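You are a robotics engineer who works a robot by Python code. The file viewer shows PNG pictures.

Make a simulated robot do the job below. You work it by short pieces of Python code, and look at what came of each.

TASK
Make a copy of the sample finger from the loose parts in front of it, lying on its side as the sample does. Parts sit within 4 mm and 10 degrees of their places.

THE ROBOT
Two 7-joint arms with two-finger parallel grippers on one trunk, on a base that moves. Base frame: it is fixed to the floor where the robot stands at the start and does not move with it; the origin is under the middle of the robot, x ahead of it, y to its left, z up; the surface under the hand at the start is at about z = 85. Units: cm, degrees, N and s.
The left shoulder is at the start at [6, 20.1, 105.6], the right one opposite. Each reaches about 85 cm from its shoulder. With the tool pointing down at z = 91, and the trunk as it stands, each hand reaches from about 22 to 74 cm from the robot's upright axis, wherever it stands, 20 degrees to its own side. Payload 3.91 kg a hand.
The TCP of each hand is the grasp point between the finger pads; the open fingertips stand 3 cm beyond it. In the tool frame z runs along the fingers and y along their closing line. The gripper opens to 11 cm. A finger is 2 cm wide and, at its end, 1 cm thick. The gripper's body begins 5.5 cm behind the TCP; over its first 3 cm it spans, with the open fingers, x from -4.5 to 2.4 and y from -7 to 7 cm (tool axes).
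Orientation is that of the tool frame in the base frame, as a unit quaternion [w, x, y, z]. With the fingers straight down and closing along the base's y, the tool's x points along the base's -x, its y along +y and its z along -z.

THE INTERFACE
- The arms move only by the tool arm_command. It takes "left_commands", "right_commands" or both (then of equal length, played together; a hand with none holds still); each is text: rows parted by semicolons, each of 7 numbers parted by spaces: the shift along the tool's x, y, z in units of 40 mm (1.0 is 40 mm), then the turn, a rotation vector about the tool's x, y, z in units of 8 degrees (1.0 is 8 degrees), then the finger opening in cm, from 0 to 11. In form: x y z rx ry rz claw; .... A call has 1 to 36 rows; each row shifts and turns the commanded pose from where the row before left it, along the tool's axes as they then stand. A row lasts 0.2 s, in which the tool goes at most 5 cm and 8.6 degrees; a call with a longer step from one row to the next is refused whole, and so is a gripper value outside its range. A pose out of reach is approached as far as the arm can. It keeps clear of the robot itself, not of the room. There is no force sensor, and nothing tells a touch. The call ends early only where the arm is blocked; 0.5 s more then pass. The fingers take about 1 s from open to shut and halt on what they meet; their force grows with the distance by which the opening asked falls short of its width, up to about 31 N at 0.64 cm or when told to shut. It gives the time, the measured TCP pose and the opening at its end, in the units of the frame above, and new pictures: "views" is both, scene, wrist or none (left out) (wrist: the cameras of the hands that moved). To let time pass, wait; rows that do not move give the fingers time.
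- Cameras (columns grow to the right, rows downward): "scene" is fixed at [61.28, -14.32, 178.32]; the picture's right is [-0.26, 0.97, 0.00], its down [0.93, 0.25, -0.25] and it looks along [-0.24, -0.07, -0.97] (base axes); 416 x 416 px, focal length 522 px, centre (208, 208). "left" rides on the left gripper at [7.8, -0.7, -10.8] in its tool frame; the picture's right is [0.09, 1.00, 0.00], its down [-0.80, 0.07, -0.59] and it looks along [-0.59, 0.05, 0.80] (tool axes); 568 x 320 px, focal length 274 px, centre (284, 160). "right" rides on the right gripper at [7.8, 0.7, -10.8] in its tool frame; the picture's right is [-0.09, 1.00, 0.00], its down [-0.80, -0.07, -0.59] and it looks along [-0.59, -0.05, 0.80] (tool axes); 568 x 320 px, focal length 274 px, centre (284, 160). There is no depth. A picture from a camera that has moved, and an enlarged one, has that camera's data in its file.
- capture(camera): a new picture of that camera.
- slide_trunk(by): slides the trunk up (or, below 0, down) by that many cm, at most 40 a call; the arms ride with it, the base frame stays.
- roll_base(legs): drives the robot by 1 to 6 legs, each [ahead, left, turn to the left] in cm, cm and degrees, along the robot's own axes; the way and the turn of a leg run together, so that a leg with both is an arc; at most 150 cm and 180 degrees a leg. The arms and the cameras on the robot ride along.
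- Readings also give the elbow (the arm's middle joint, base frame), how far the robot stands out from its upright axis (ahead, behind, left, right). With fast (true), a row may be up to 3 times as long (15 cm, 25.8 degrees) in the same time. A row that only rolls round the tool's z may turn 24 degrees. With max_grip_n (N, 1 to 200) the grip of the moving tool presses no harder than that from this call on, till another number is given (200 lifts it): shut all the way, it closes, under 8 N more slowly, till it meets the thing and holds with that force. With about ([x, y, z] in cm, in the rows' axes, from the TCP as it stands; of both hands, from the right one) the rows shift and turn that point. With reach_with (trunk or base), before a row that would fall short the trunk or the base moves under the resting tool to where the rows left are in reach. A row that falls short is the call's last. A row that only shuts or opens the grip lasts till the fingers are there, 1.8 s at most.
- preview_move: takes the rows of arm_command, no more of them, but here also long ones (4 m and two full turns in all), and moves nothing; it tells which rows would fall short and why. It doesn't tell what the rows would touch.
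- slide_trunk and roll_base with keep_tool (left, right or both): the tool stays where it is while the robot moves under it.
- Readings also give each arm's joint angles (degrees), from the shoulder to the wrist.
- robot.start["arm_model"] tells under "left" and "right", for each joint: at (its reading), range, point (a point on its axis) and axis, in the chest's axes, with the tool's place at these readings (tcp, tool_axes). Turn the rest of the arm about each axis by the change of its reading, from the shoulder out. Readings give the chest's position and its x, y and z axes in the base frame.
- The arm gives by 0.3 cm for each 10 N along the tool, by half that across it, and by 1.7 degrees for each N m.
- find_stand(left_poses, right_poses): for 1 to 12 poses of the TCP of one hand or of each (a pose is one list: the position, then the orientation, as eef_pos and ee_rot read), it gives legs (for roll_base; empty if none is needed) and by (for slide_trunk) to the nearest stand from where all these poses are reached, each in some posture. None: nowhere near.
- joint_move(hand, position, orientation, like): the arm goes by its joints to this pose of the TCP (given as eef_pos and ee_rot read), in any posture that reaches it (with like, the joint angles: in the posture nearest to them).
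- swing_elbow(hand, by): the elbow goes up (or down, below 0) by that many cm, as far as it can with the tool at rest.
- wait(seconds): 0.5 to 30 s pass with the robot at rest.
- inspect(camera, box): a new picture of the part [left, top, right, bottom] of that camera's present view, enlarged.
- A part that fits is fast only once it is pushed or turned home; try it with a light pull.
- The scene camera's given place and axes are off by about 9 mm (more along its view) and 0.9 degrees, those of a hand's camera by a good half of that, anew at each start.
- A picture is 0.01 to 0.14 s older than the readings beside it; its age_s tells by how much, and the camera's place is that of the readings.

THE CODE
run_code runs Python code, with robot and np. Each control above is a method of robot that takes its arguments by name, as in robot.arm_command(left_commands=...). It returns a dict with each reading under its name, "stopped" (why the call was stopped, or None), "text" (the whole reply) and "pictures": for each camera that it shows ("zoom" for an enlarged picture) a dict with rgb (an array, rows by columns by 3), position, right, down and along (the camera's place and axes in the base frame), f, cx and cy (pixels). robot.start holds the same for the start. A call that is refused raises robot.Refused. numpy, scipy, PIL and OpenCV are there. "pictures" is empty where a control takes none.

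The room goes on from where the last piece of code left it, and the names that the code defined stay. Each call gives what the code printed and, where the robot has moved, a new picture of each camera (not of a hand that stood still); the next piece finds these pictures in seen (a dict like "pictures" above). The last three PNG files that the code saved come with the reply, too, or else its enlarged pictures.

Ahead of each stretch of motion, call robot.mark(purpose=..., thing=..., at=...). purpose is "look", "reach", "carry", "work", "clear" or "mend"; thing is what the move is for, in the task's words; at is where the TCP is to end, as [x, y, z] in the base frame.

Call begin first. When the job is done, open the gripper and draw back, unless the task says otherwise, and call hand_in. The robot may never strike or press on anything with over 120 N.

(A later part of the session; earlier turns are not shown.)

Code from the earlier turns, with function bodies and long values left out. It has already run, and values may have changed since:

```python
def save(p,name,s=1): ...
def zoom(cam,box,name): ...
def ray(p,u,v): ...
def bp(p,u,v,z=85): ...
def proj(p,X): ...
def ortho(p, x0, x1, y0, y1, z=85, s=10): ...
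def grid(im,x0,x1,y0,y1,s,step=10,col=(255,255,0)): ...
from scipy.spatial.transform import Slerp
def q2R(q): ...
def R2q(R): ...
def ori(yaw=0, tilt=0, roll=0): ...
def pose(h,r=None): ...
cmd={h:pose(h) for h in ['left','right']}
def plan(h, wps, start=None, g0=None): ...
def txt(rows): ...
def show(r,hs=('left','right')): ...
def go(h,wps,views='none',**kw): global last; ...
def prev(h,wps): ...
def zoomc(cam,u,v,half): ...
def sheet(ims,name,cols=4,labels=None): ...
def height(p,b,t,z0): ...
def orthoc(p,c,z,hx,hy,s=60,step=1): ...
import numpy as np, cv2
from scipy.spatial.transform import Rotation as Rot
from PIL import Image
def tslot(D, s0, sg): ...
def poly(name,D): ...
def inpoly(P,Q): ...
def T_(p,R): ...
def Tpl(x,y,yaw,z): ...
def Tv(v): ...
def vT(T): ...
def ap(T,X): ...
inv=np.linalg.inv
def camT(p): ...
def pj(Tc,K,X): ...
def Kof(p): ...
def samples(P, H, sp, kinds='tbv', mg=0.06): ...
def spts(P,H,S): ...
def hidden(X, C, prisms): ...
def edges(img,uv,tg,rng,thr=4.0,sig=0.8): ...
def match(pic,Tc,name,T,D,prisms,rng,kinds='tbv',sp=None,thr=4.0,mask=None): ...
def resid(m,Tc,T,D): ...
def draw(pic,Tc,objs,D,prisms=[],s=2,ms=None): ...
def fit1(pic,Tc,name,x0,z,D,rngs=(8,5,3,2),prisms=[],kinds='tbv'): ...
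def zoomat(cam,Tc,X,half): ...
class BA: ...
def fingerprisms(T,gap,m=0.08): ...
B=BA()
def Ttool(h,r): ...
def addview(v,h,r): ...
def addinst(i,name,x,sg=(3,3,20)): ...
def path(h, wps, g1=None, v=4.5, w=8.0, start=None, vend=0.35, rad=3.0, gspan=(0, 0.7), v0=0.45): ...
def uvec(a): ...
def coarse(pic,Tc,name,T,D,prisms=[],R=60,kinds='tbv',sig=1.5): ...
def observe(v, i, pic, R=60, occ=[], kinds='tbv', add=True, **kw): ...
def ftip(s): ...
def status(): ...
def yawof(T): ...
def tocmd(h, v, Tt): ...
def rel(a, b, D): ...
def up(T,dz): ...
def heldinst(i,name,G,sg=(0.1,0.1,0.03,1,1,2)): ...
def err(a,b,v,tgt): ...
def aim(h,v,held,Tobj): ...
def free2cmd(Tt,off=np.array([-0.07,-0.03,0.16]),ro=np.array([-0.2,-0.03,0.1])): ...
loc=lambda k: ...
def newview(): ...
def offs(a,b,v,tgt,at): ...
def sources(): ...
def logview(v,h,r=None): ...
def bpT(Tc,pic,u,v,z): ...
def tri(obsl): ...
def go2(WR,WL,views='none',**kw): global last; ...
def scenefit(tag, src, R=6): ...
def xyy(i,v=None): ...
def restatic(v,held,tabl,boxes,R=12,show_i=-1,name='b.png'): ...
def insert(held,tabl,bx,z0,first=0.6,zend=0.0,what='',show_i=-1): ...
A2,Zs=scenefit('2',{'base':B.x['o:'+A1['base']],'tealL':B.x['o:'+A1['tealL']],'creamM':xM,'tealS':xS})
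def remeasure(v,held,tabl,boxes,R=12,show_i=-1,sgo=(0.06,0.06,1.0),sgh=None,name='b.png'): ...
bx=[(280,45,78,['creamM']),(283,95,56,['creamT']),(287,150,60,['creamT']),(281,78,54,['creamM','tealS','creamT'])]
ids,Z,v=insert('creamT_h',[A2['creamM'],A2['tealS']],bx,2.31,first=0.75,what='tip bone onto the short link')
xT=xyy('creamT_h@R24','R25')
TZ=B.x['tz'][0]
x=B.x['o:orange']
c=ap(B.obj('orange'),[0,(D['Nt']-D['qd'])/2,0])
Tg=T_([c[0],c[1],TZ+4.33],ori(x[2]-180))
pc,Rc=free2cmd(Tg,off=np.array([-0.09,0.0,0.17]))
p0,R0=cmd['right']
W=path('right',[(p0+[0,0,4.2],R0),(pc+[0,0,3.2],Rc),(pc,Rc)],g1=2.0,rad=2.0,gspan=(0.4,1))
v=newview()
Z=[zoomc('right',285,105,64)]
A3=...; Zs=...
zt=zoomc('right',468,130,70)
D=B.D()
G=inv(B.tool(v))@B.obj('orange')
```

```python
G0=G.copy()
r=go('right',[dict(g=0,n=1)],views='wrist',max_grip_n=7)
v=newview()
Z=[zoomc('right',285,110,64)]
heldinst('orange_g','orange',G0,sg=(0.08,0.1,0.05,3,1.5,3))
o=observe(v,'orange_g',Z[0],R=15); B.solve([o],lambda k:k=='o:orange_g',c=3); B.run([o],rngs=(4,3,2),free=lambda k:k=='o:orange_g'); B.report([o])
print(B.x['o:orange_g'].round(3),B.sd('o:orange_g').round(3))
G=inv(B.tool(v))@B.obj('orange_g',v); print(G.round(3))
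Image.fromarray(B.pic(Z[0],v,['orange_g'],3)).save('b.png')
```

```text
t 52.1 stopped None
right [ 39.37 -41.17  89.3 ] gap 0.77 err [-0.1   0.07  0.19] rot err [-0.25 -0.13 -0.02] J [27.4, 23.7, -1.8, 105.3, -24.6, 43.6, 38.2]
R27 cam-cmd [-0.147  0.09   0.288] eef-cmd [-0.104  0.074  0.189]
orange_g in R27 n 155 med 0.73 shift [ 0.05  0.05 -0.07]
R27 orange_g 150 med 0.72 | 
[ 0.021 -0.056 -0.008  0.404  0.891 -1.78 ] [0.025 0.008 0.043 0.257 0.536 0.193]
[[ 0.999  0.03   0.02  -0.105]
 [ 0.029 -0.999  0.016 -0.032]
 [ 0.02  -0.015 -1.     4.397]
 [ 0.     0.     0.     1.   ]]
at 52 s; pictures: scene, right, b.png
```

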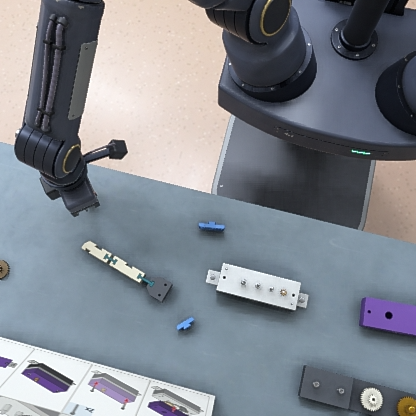

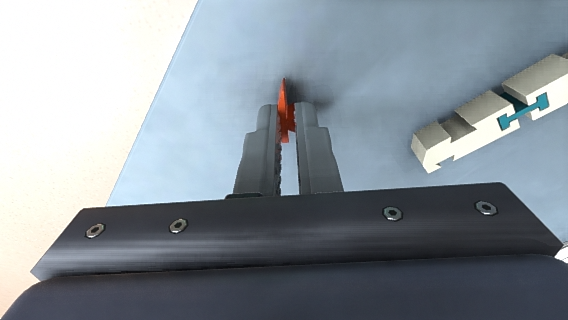

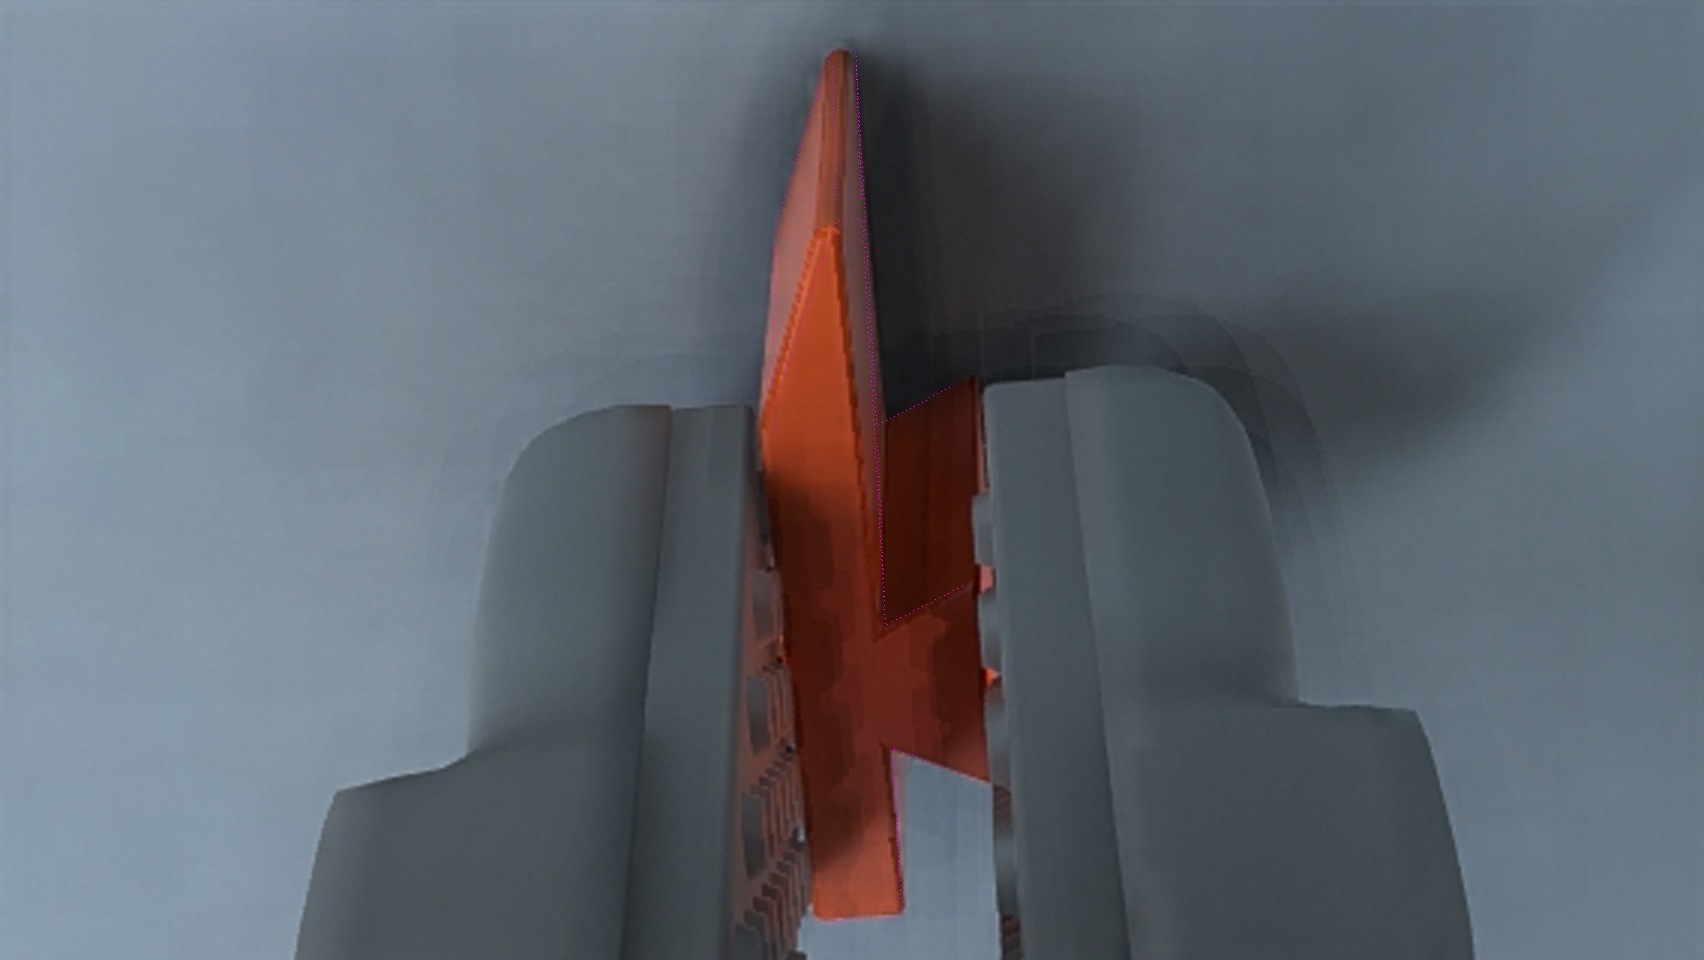

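```python
def multistart(o,starts,rngs=(3,2,2)):
    k='o:'+o['i']; best=[]
    for s0 in starts:
        B.x[k]=np.array(s0,float); B.run([o],rngs=rngs,free=lambda q:q==k); r_=B.res(o)
        best.append((float((np.exp(-(r_/0.7)**2)*np.minimum(o['m']['st'],12)).sum()),B.x[k].copy()))
    best.sort(key=lambda a:-a[0])
    for s_,x_ in best[:4]: print(round(s_),x_.round(3))
    B.x[k]=best[0][1]; B.run([o],rngs=(2,),free=lambda q:q==k); B.report([o])
multistart(o,[[0,t,0,a,0,y] for t in(-0.07,-0.05,-0.03) for a in(-1,0,1) for y in(-0.7,0.3)])
G=inv(B.tool(v))@B.obj('orange_g',v); print(G.round(3))
Image.fromarray(B.pic(Z[0],v,['orange_g'],3)).save('b.png')
```

```text
1408 [ 0.023 -0.1   -0.027 -1.509  0.153  0.012]
1386 [ 0.026 -0.101 -0.018 -1.527 -0.157  0.029]
1385 [ 0.027 -0.101 -0.013 -1.53  -0.224  0.034]
1128 [ 0.025 -0.1   -0.015 -2.255 -1.198 -0.139]
R27 orange_g 155 med 0.19 | 
[[ 1.000e+00 -2.000e-03  8.000e-03 -1.030e-01]
 [-2.000e-03 -1.000e+00 -1.800e-02  1.200e-02]
 [ 8.000e-03  1.800e-02 -1.000e+00  4.419e+00]
 [ 0.000e+00  0.000e+00  0.000e+00  1.000e+00]]
at 52 s; pictures: b.png
```

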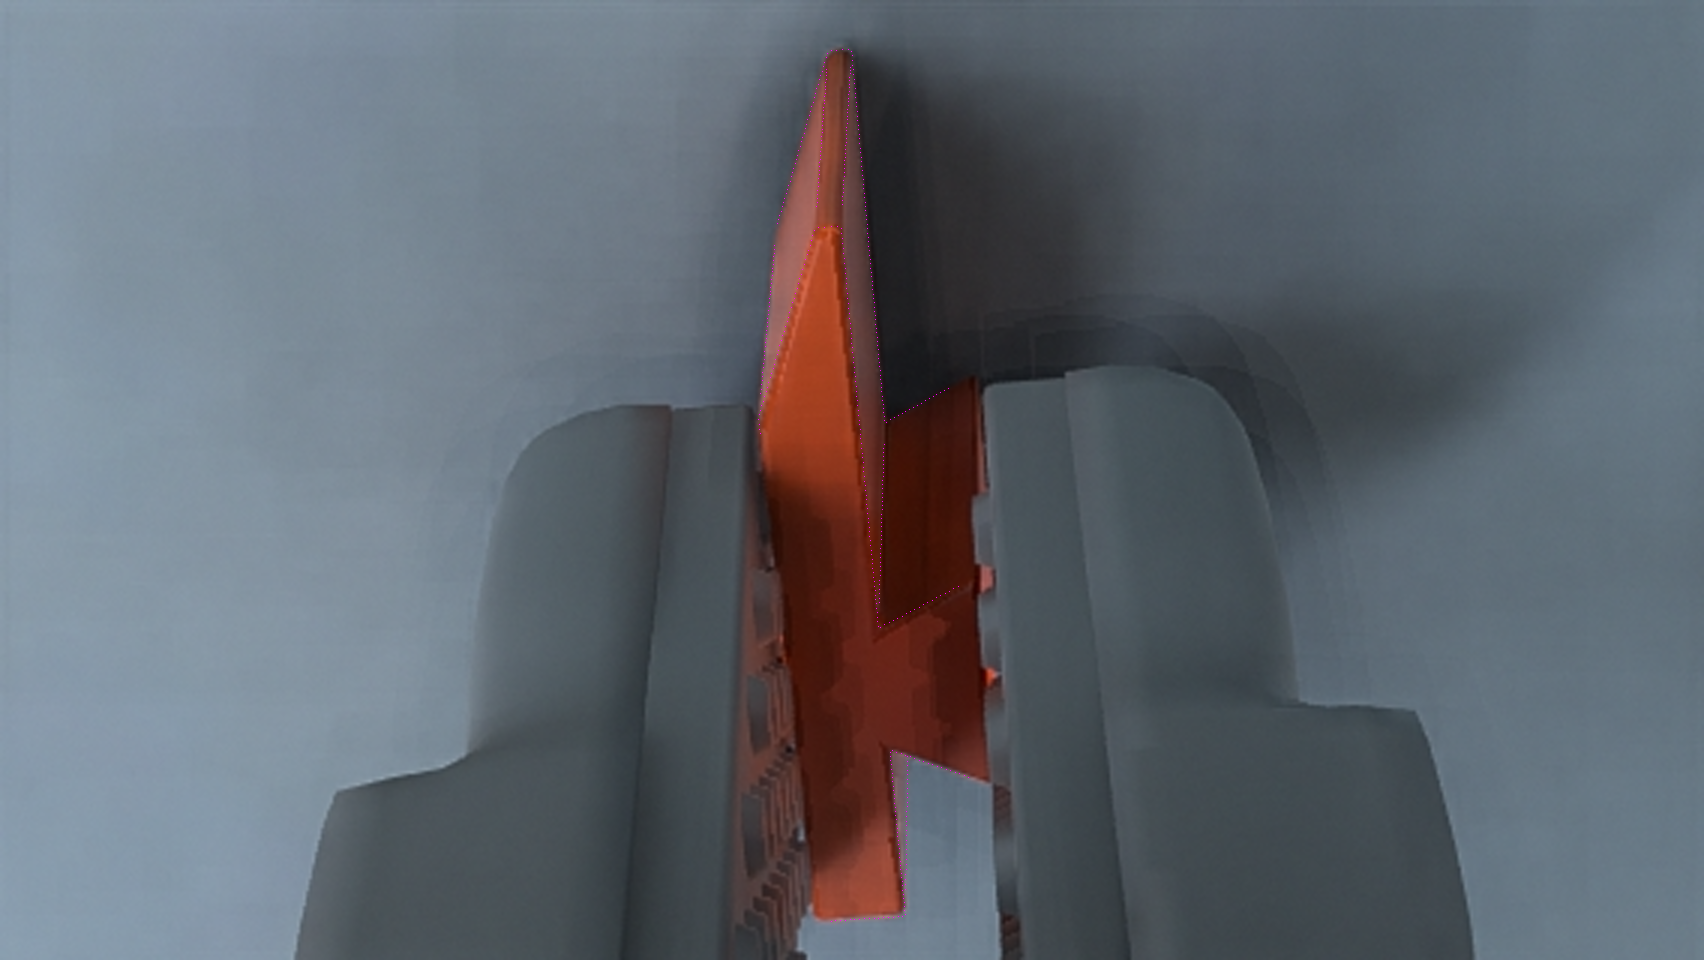

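```python
def rel2(b,D,g=0.05):
    if b=='orange': return (D['Tn']-D['LT']/2,D['bw']+g,0)
    if b=='blueS': return (D['Tp']-D['LT']/2,-D['bw']-g,0)
    if b=='blueL': return (0,-D['bw']-g,0)
Tl=B.obj(A3['creamT'])@Tpl(*rel2('orange',B.D()),0)
Tt=up(Tl,2.45)@inv(G); pc,Rc=free2cmd(Tt,off=np.array([-0.09,0.03,0.17]),ro=np.array([-0.1,-0.15,0.0])); p0,R0=cmd['right']
sl=Slerp([0,1],Rot.concatenate([R0,Rc]))
W=path('right',[(p0+[0,0,4.2],sl(0.1)),(pc+[0,0,1.8],Rc),(pc,Rc)],g1=0,rad=2.0,vend=0.2,w=8.4)
W[0]['R']=R0 if np.degrees((R0.inv()*W[1]['R']).magnitude())<8.5 else W[0]['R']
prev('right',W)
robot.mark(purpose='carry',thing='orange nail',at=list((Tt[:3,3]-[0,0,1.7]).round(1)))
r=go('right',W,views='wrist')
v=newview()
Z=[zoomc('right',285,110,64),zoomc('right',295,90,60),zoomc('right',310,140,110)]
heldinst('orange_h','orange',G,sg=(0.05,0.05,0.03,1,1,1))
sheet([B.pic(z,v,['orange_h',A3['creamT'],A3['creamM']],2) for z in Z[1:]],'b.png',1)
```

```text
18 every row is in reach
t 56.1 stopped None
right [ 48.83 -37.81  91.67] gap 0.77 err [-0.11  0.17  0.03] rot err [0.04 0.13 0.1 ] J [35.3, 34.2, 24.6, 89.1, -39.7, 59.2, -68.4]
R28 cam-cmd [-0.225  0.188  0.131] eef-cmd [-0.114  0.172  0.028]
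at 56 s; pictures: scene, right, b.png
```

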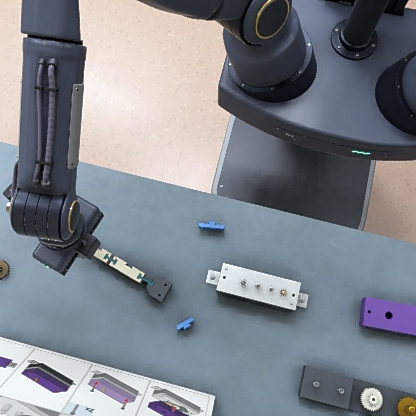

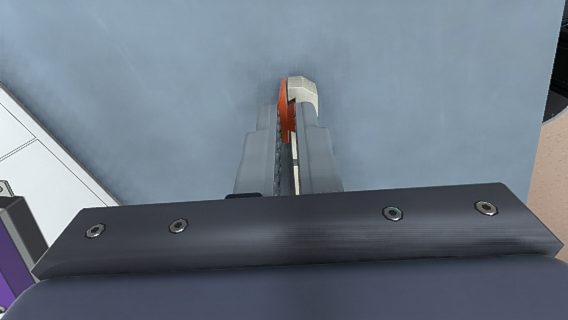

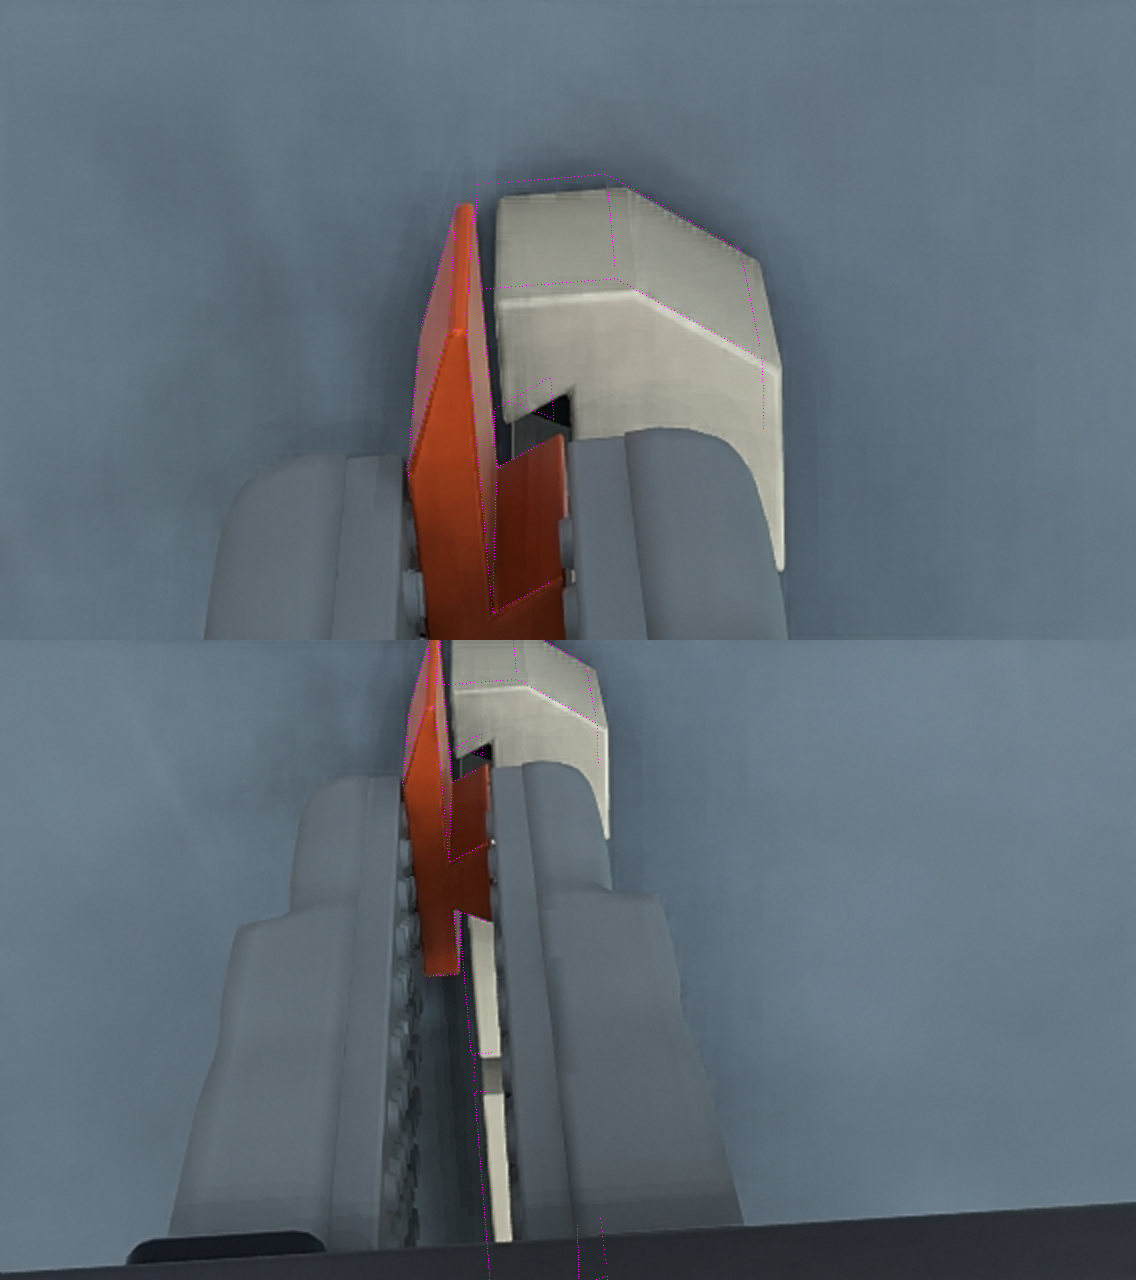

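```python
n0=len(B.obs)
nobody=lambda S,X,uv: np.ones(len(S),bool)
z3=zoomc('right',293,160,56)
observe(v,A3['creamT'],Z[1],R=20,occ=['orange_h'])
B.solve(B.obs[n0:],lambda k:k=='v:'+v,c=5,it=3)
oh=observe(v,'orange_h',Z[0],R=0); oh['m']=None; B.rematch(oh,2)
B.obs.append(dict(v=v,i=A3['creamT'],pic=z3,occ=['orange_h',A3['tealS']])); B.obs.append(dict(v=v,i=A3['creamM'],pic=z3,occ=['orange_h',A3['creamT'],A3['tealS']]))
B.run(B.obs[n0:],rngs=(3,2),free=lambda k:k in('v:'+v,'o:orange_h'))
print(B.x['v:'+v].round(3)); d=offs(A3['creamT'],'orange_h',v,rel2('orange',B.D()),np.array([0,-0.22,0]))
B.run(rngs=(2,2)); status(); B.report(B.obs[n0:]); print(B.x['v:'+v].round(3),B.x['o:orange_h'].round(3))
d=offs(A3['creamT'],'orange_h',v,rel2('orange',B.D()),np.array([0,-0.22,0]))
sheet([B.pic(z,v,['orange_h',A3['creamT'],A3['creamM']],2) for z in [Z[1],z3]],'b.png',1)
```

```text
creamT#3 in R28 n 134 med 0.40 shift [-0.08  0.12  0.  ]
orange_h in R28 n 161 med 0.17 shift [ 0.    0.01 -0.03]
[ 0.073 -0.116  0.023  0.03   0.042 -0.048]
offset s,t,z [-0.014 -0.003  2.386] rot [-0.49 -0.13  0.19]
at the joint [-0.013 -0.003  2.387]
scene [0.901 0.544 1.507 1.32  0.497 0.951] [0.124 0.105 0.087 0.064 0.075 0.047]
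right [-0.111  0.332  0.457  0.209 -0.075 -0.115] [0.013 0.019 0.021 0.056 0.042 0.042]
tz [84.944] [0.018]
fin [0.957 3.053 0.065] [0.007 0.022 0.009]
R28 creamT#3 136 med 0.38 | R28 orange_h 161 med 0.15 | R28 creamT#3 39 med 0.18 | R28 creamM#3 40 med 0.09 | 
[ 0.063 -0.096  0.015  0.024  0.037 -0.026] [ 0.009  0.    -0.001  0.018 -0.23  -0.053]
offset s,t,z [-7.000e-03 -2.000e-03  2.395e+00] rot [-0.46 -0.22  0.23]
at the joint [-6.000e-03 -2.000e-03  2.396e+00]
at 56 s; pictures: b.png
```

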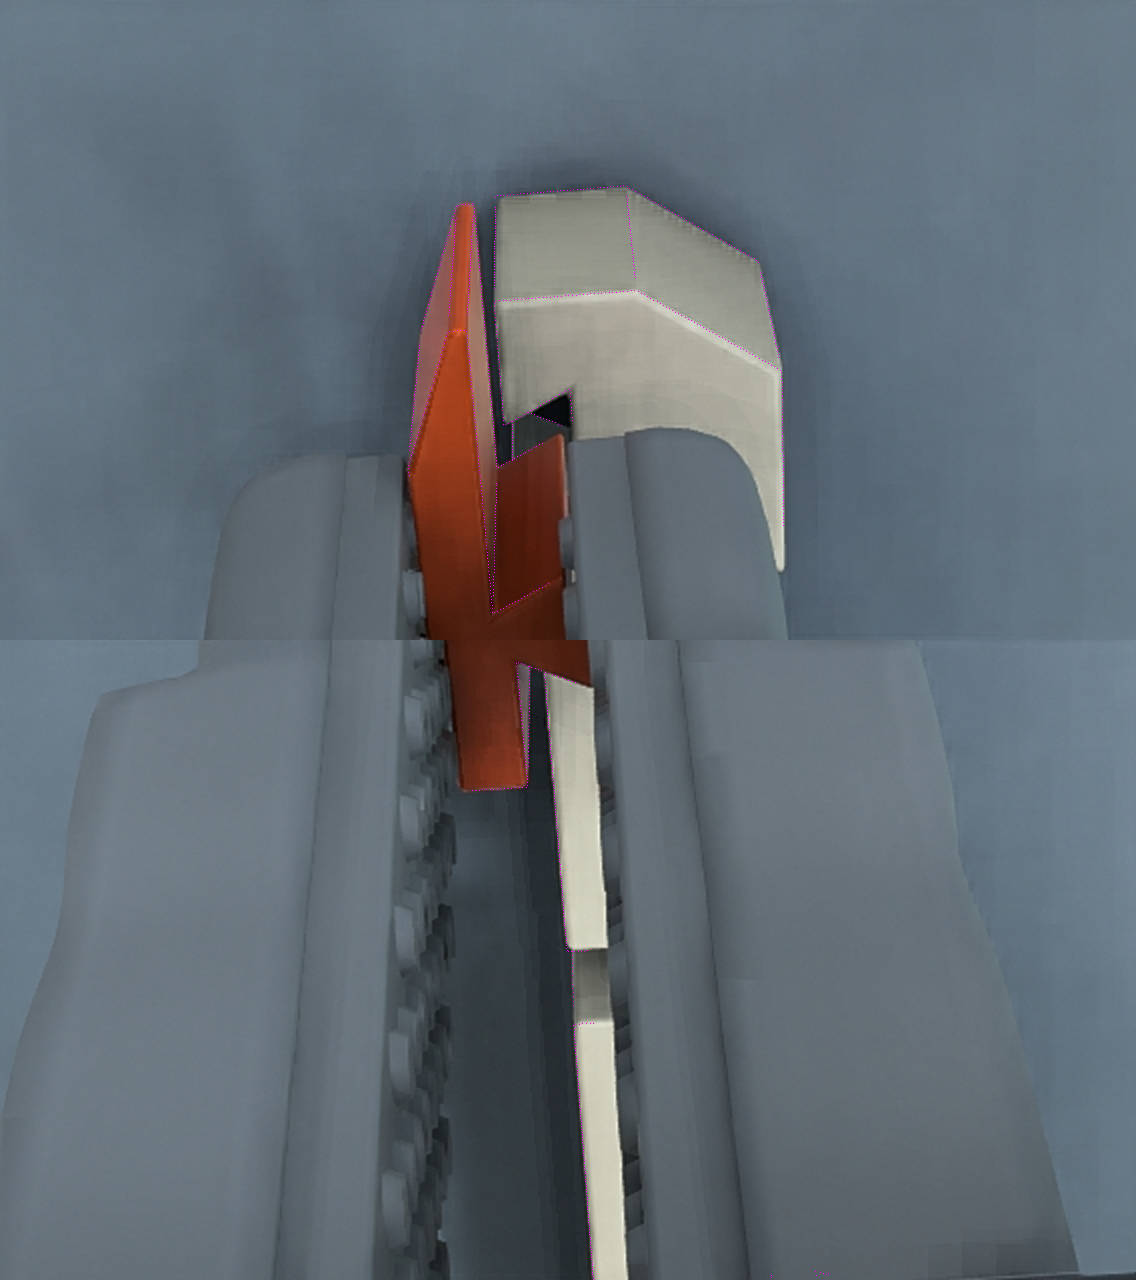

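```python
bx=[(298,95,60,['creamT']),(285,110,64,['orange']),(293,160,56,['creamT','creamM']),(295,100,60,[])]
ids,Z,v=insert('orange_h',[A3['creamT'],A3['creamM']],bx,2.396,first=0.85,zend=0.76,what='orange nail into the tip bone')
d=offs(ids['creamT'],ids['orange'],v,rel2('orange',B.D()),np.array([0,-0.22,0]))
```

```text
t 57.0 stopped None
right [ 48.9  -37.98  90.96] gap 0.77 err [-0.04  0.    0.17] rot err [ 0.11  0.04 -0.06] J [35.3, 35.1, 24.1, 89.1, -40.1, 58.3, -68.1]
R29 cam-cmd [-0.18   0.102  0.202] eef-cmd [-0.044  0.002  0.168]
R29 creamT@R29 120 med 0.29 | R29 orange_h@R29 157 med 0.16 | R29 creamT@R29 44 med 0.22 | R29 creamM@R29 17 med 0.26 | 
R29 [ 0.005 -0.048 -0.018  0.005  0.03   0.004] {'creamT': [-0.054, 0.019, 0.04], 'creamM': [-0.009, 0.007, -0.153], 'orange': [0.0, 0.001, -0.001, 0.014, -0.112, -0.007]}
shift in hand [ 0.     0.001 -0.001  0.014 -0.112 -0.007]
t 58.1 stopped None
right [ 48.71 -38.02  90.19] gap 0.77 err [-0.23 -0.04  0.18] rot err [0.13 0.2  0.1 ] J [35.3, 35.8, 23.7, 89.5, -40.7, 57.2, -67.7]
R30 cam-cmd [-0.144  0.03   0.284] eef-cmd [-0.234 -0.038  0.184]
R30 creamT@R30 105 med 0.25 | R30 orange_h@R30 143 med 0.20 | R30 creamT@R30 54 med 0.14 | R30 creamM@R30 10 med 0.39 | 
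R30 [-0.007  0.017  0.032  0.001  0.018  0.   ] {'creamT': [0.012, -0.024, 0.394], 'creamM': [0.008, 0.009, -0.004], 'orange': [-0.005, 0.002, -0.004, 0.041, 0.117, -0.006]}
offset s,t,z [ 0.01  -0.022  0.842] rot [-0.36 -0.15 -0.28]
at the joint [ 0.009 -0.022  0.844]
at 58 s; pictures: scene, right, a.png, b.png
```

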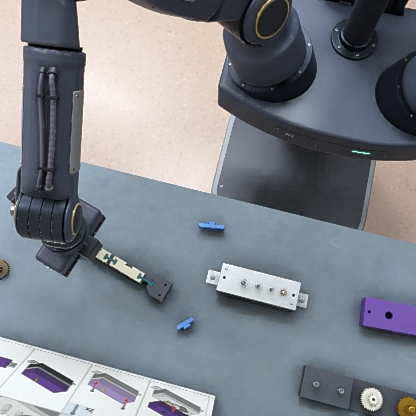

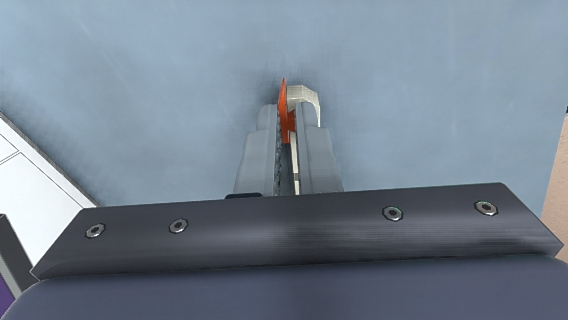

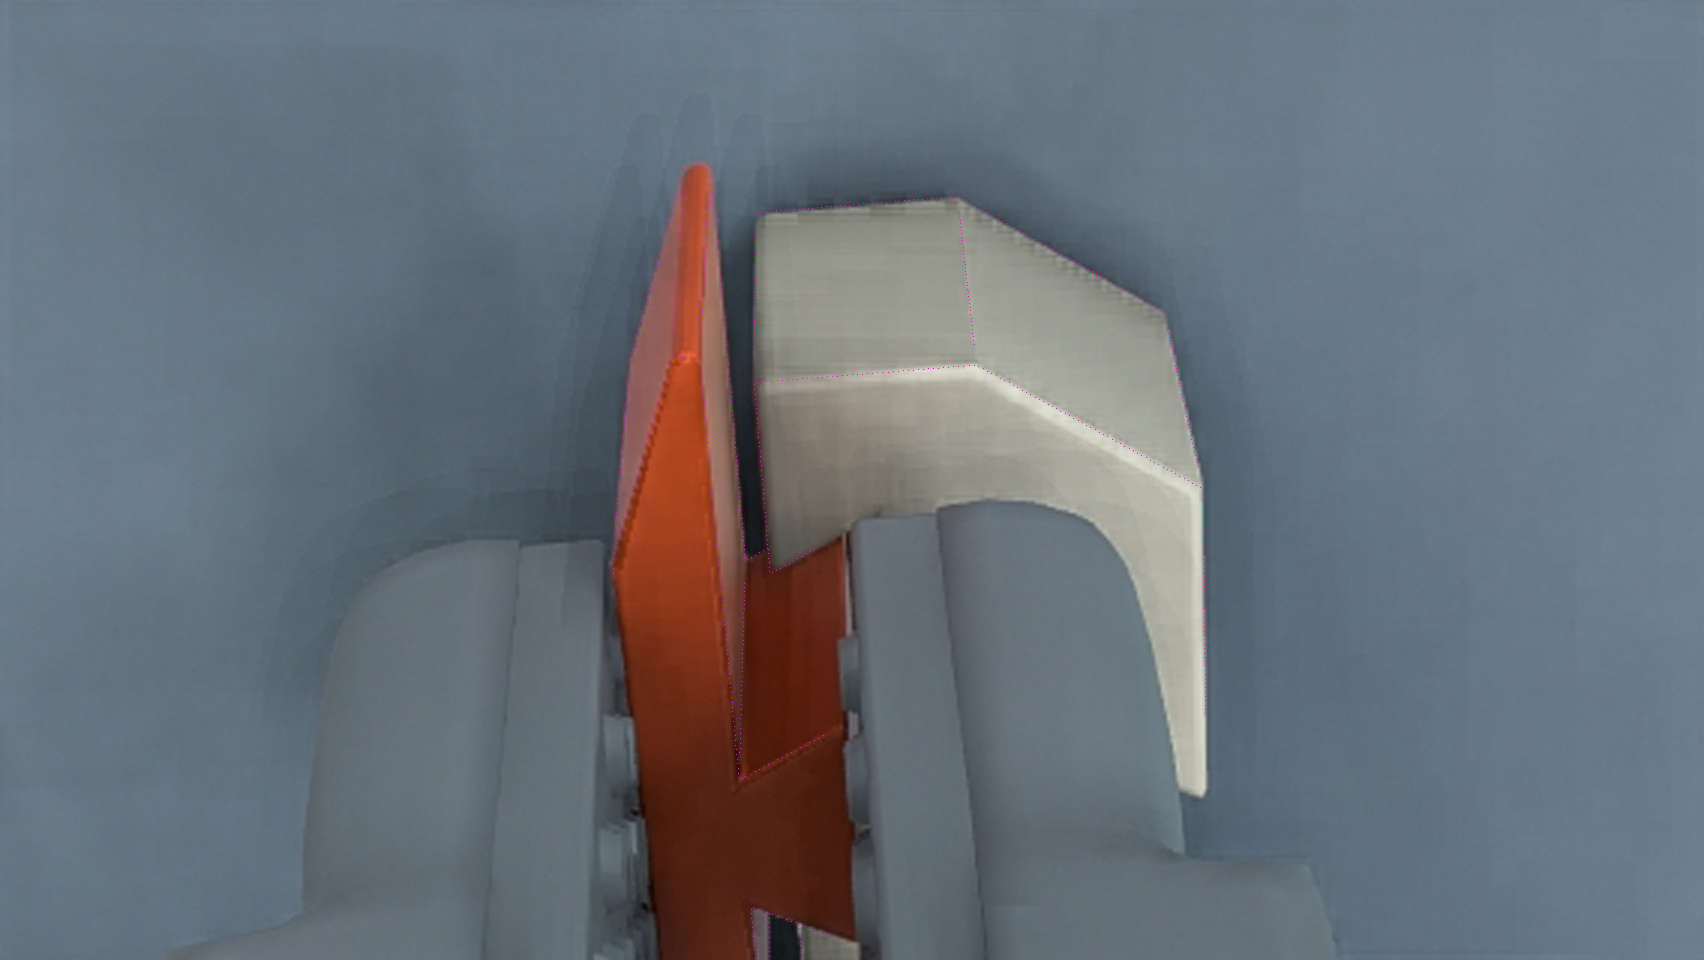

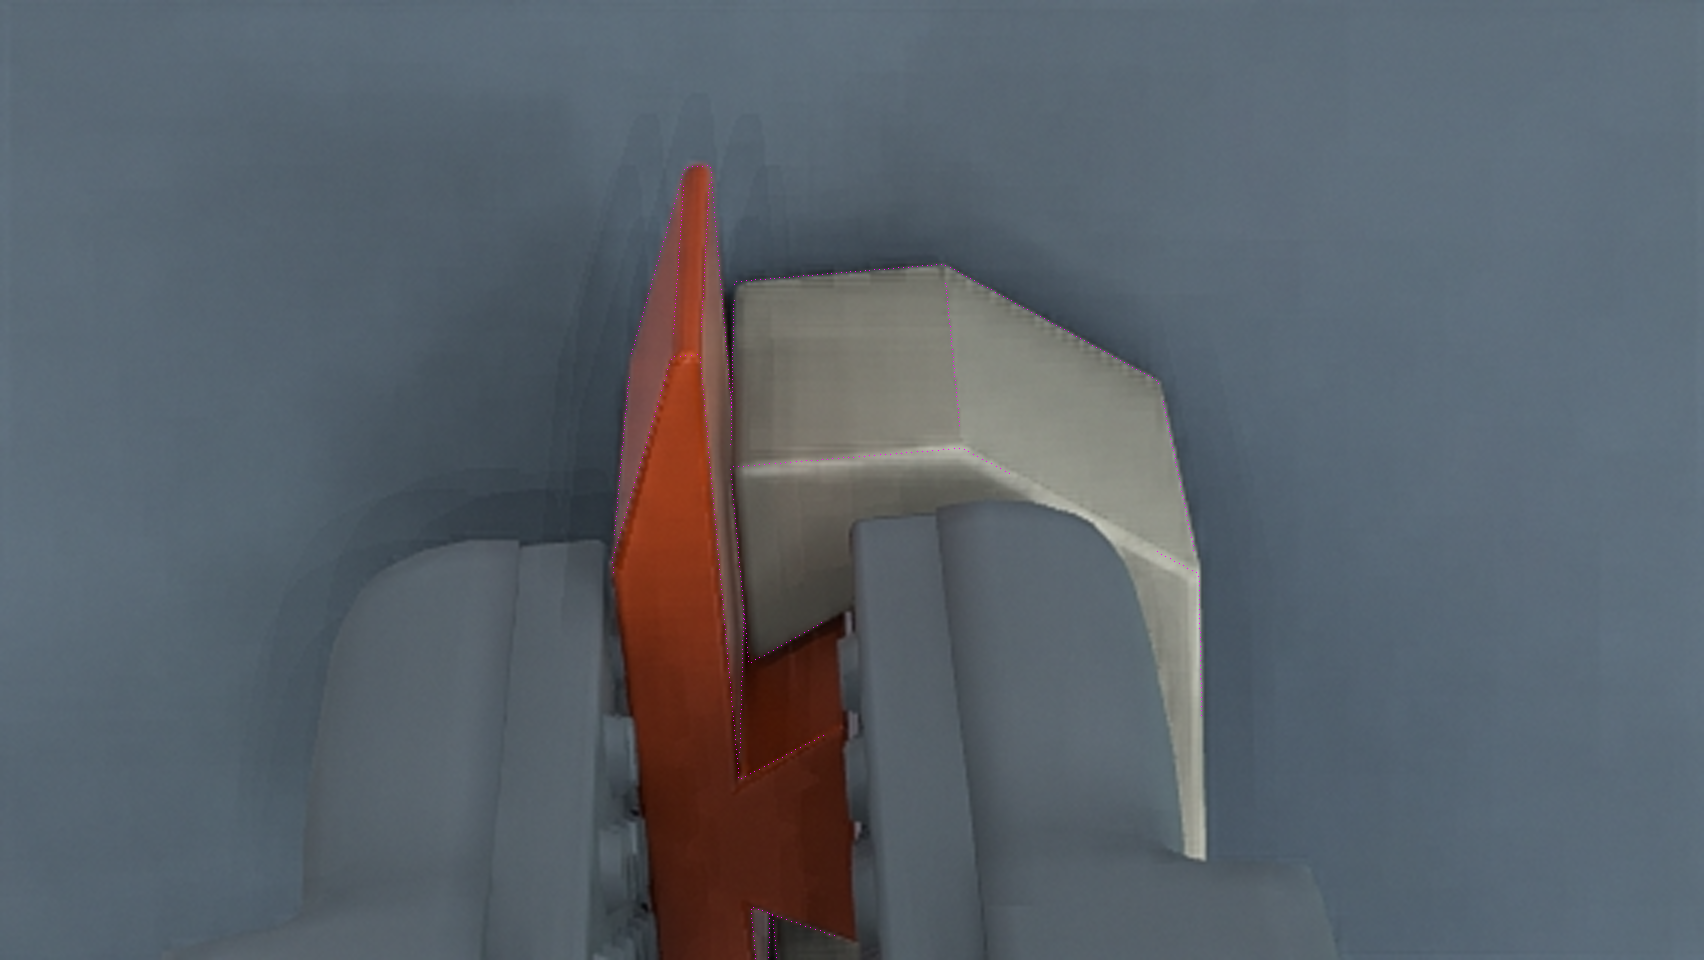

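```python
xN=xyy(ids['orange'],v); idsN=ids
robot.mark(purpose='clear',thing='orange nail',at=list(B.tool(v)[:3,3].round(1)))
r=go('right',[dict(g=1.8,n=1)],views='wrist')
v=newview()
Z=[zoomc('right',292,105,60)]
addinst('creamT@'+v,'creamT',B.x['o:'+idsN['creamT']],(0.05,0.05,1)); addinst('orange@'+v,'orange',xN,(0.06,0.06,2))
o1=observe(v,'creamT@'+v,Z[0],R=15,occ=['orange@'+v]); B.solve([o1],loc,c=3)
o2=observe(v,'orange@'+v,Z[0],R=10,occ=['creamT@'+v]); B.run([o1,o2],rngs=(3,2),free=loc); B.report([o1,o2])
d=offs('creamT@'+v,'orange@'+v,v,rel2('orange',B.D()),np.array([0,-0.22,0]))
Image.fromarray(B.pic(Z[0],v,['creamT@'+v,'orange@'+v],3)).save('b.png')
```

```text
t 58.9 stopped None
right [ 48.75 -38.06  90.24] gap 1.77 err [-0.19 -0.08  0.23] rot err [0.13 0.2  0.1 ] J [35.4, 35.9, 23.7, 89.4, -40.6, 57.3, -67.9]
R31 cam-cmd [-0.205 -0.038  0.097] eef-cmd [-0.194 -0.078  0.234]
creamT@R31 in R31 n 122 med 0.29 shift [-0.01  0.06 -0.21]
orange@R31 in R31 n 200 med 0.29 shift [ 0.    0.03 -0.04]
R31 creamT@R31 122 med 0.49 | R31 orange@R31 202 med 0.40 | 
offset s,t,z [ 0.002 -0.009  0.   ] rot [0.   0.   0.23]
at the joint [ 0.003 -0.009  0.   ]
at 59 s; pictures: scene, right, b.png
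```

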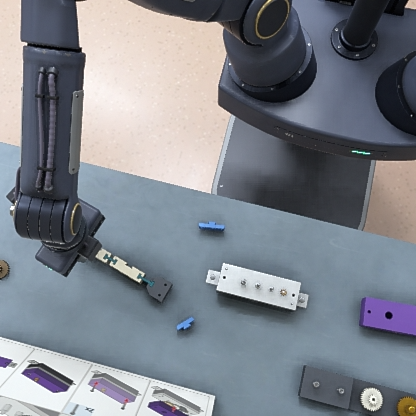

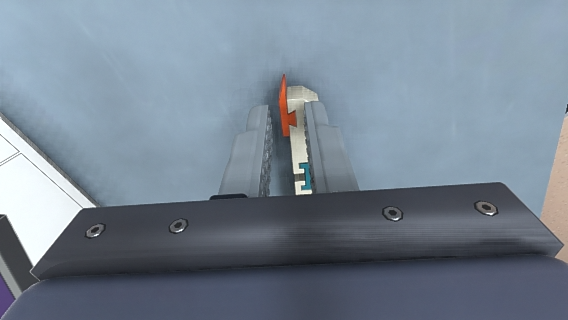

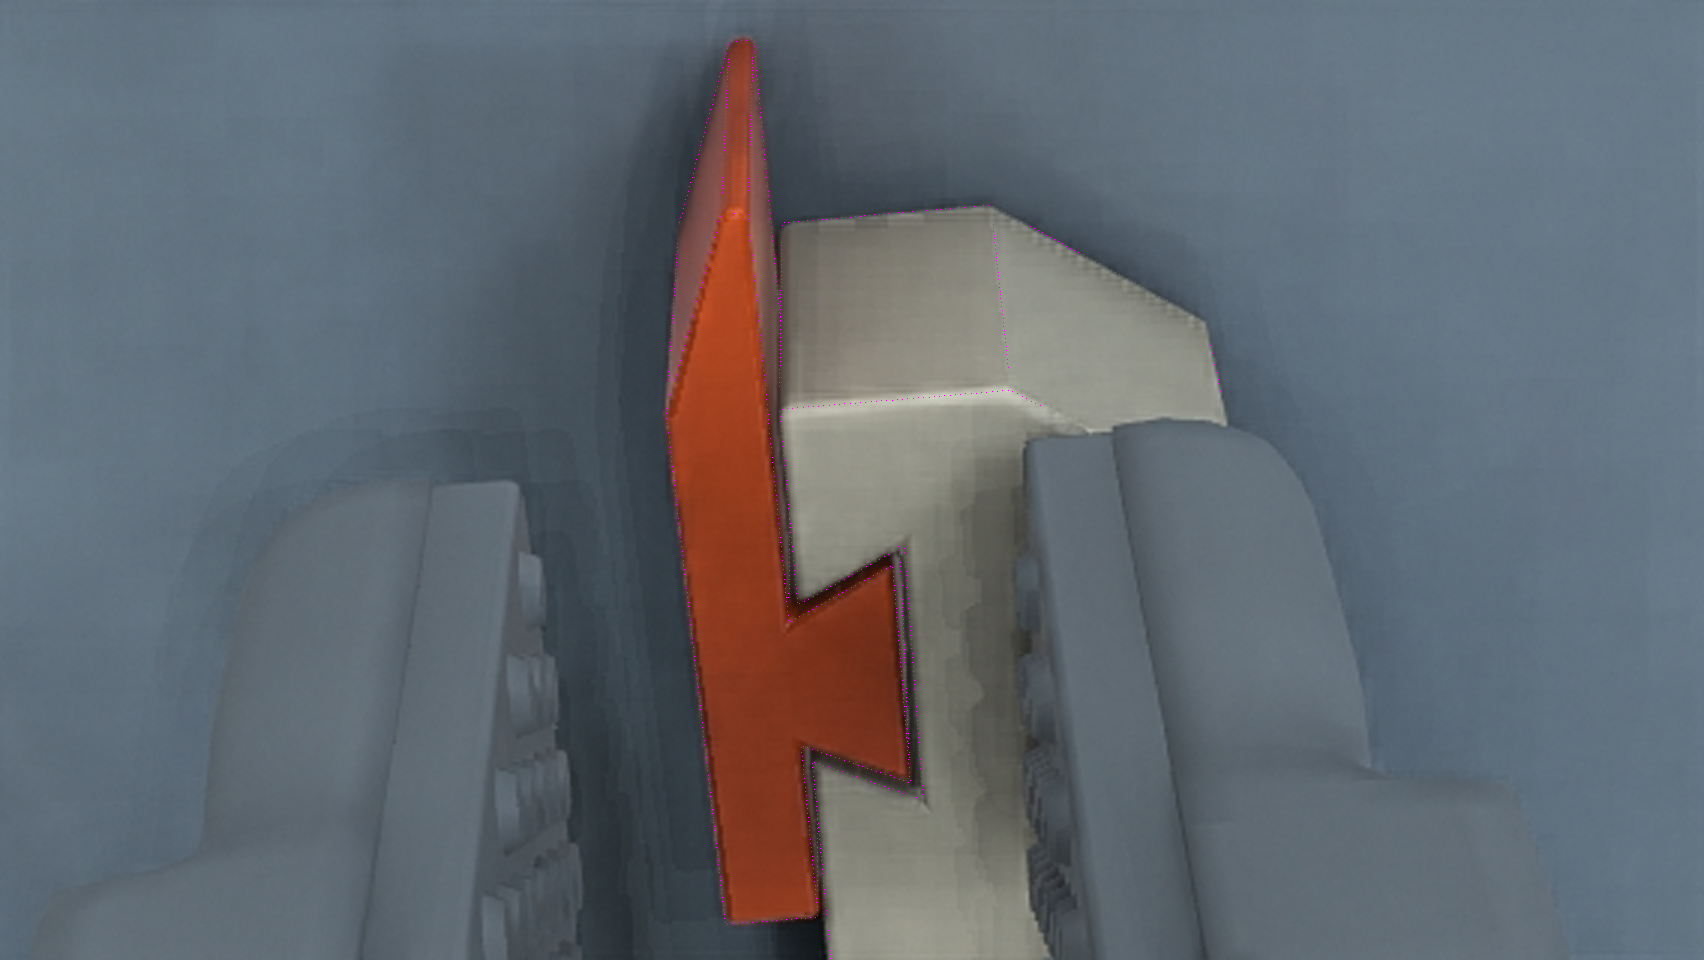

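```python
xN=B.x['o:orange@'+v].copy(); xT=B.x['o:creamT@'+v].copy()
TZ=B.x['tz'][0]; x=B.x['o:blueS']; print(x); D=B.D()
c=ap(B.obj('blueS'),[0,-1.08,0])
Tg=T_([c[0],c[1],TZ+3.6],ori(x[2]+90)); pc,Rc=free2cmd(Tg,off=np.array([-0.08,0.04,0.13]),ro=np.array([-0.1,-0.05,0.0])); p0,R0=cmd['right']
W=path('right',[(p0+[0,0,3.2],R0),(pc+[0,0,4.6],Rc),(pc,Rc)],g1=4.6,rad=2.0,gspan=(0.2,1))
prev('right',W)
robot.mark(purpose='reach',thing='short blue pad',at=list(Tg[:3,3].round(1)))
r=go('right',W,views='wrist')
v=newview()
Z=[zoomc('right',288,152,56)]
for z in Z: observe(v,'blueS',z,R=30)
A4,Zs=scenefit('4',{'creamM':B.x['o:'+A3['creamM']],'tealS':B.x['o:'+A3['tealS']],'creamT':xT,'orange':xN})
sheet([B.pic(z,'S',list(A4.values()),2) for z in [Zs['creamM'],Zs['creamT']]],'a.png',2)
B.solve(c=5,it=2); B.run(rngs=(3,2)); status(); B.report([o for o in B.obs if o['v']==v]); print(B.x['o:blueS'],B.x['v:'+v].round(3))
G=inv(B.tool(v))@B.obj('blueS'); print(G.round(3))
Image.fromarray(B.pic(Z[0],v,['blueS'],3)).save('b.png')
```

```text
[ 56.84888328 -17.92196965 -44.95624934]
8 every row is in reach
t 61.4 stopped None
right [ 55.88 -18.72  88.47] gap 4.6 err [-0.29  0.01  0.06] rot err [-0.31 -0.14 -0.12] J [8.0, 50.2, 18.0, 79.8, -40.2, 59.9, -17.7]
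R32 cam-cmd [-0.197  0.017  0.115] eef-cmd [-0.286  0.006  0.056]
blueS in R32 n 222 med 0.52 shift [-0.09  0.04  0.02]
S creamM#4 244 med 0.25 | S tealS#4 68 med 0.49 | S creamT#4 227 med 0.22 | S orange#4 109 med 0.41 | 
creamM [  50.174  -30.211 -106.407] [ 0.   -0.   -0.03]
tealS [  49.16   -33.576 -105.695] [-0.06 -0.02  0.53]
creamT [  48.438  -36.327 -105.773] [ 0.09 -0.04 -0.02]
orange [  48.932  -37.933 -105.045] [ 0.06 -0.04  0.48]
scene [0.917 0.558 1.516 1.332 0.489 0.938] [0.119 0.1   0.085 0.061 0.073 0.046]
right [-0.12   0.338  0.466  0.243 -0.05  -0.113] [0.012 0.018 0.02  0.054 0.041 0.041]
tz [84.942] [0.017]
fin [0.957 3.057 0.063] [0.007 0.021 0.009]
R32 blueS 221 med 0.26 | 
[ 56.83727373 -17.91109113 -44.77822572] [-0.003 -0.065 -0.024  0.007  0.038  0.006]
[[-1.000e-03 -1.000e+00  1.000e-03 -1.147e+00]
 [-1.000e+00  1.000e-03 -1.000e-03  4.600e-02]
 [ 1.000e-03 -1.000e-03 -1.000e+00  3.620e+00]
 [ 0.000e+00  0.000e+00  0.000e+00  1.000e+00]]
at 61 s; pictures: scene, right, a.png, b.png
```

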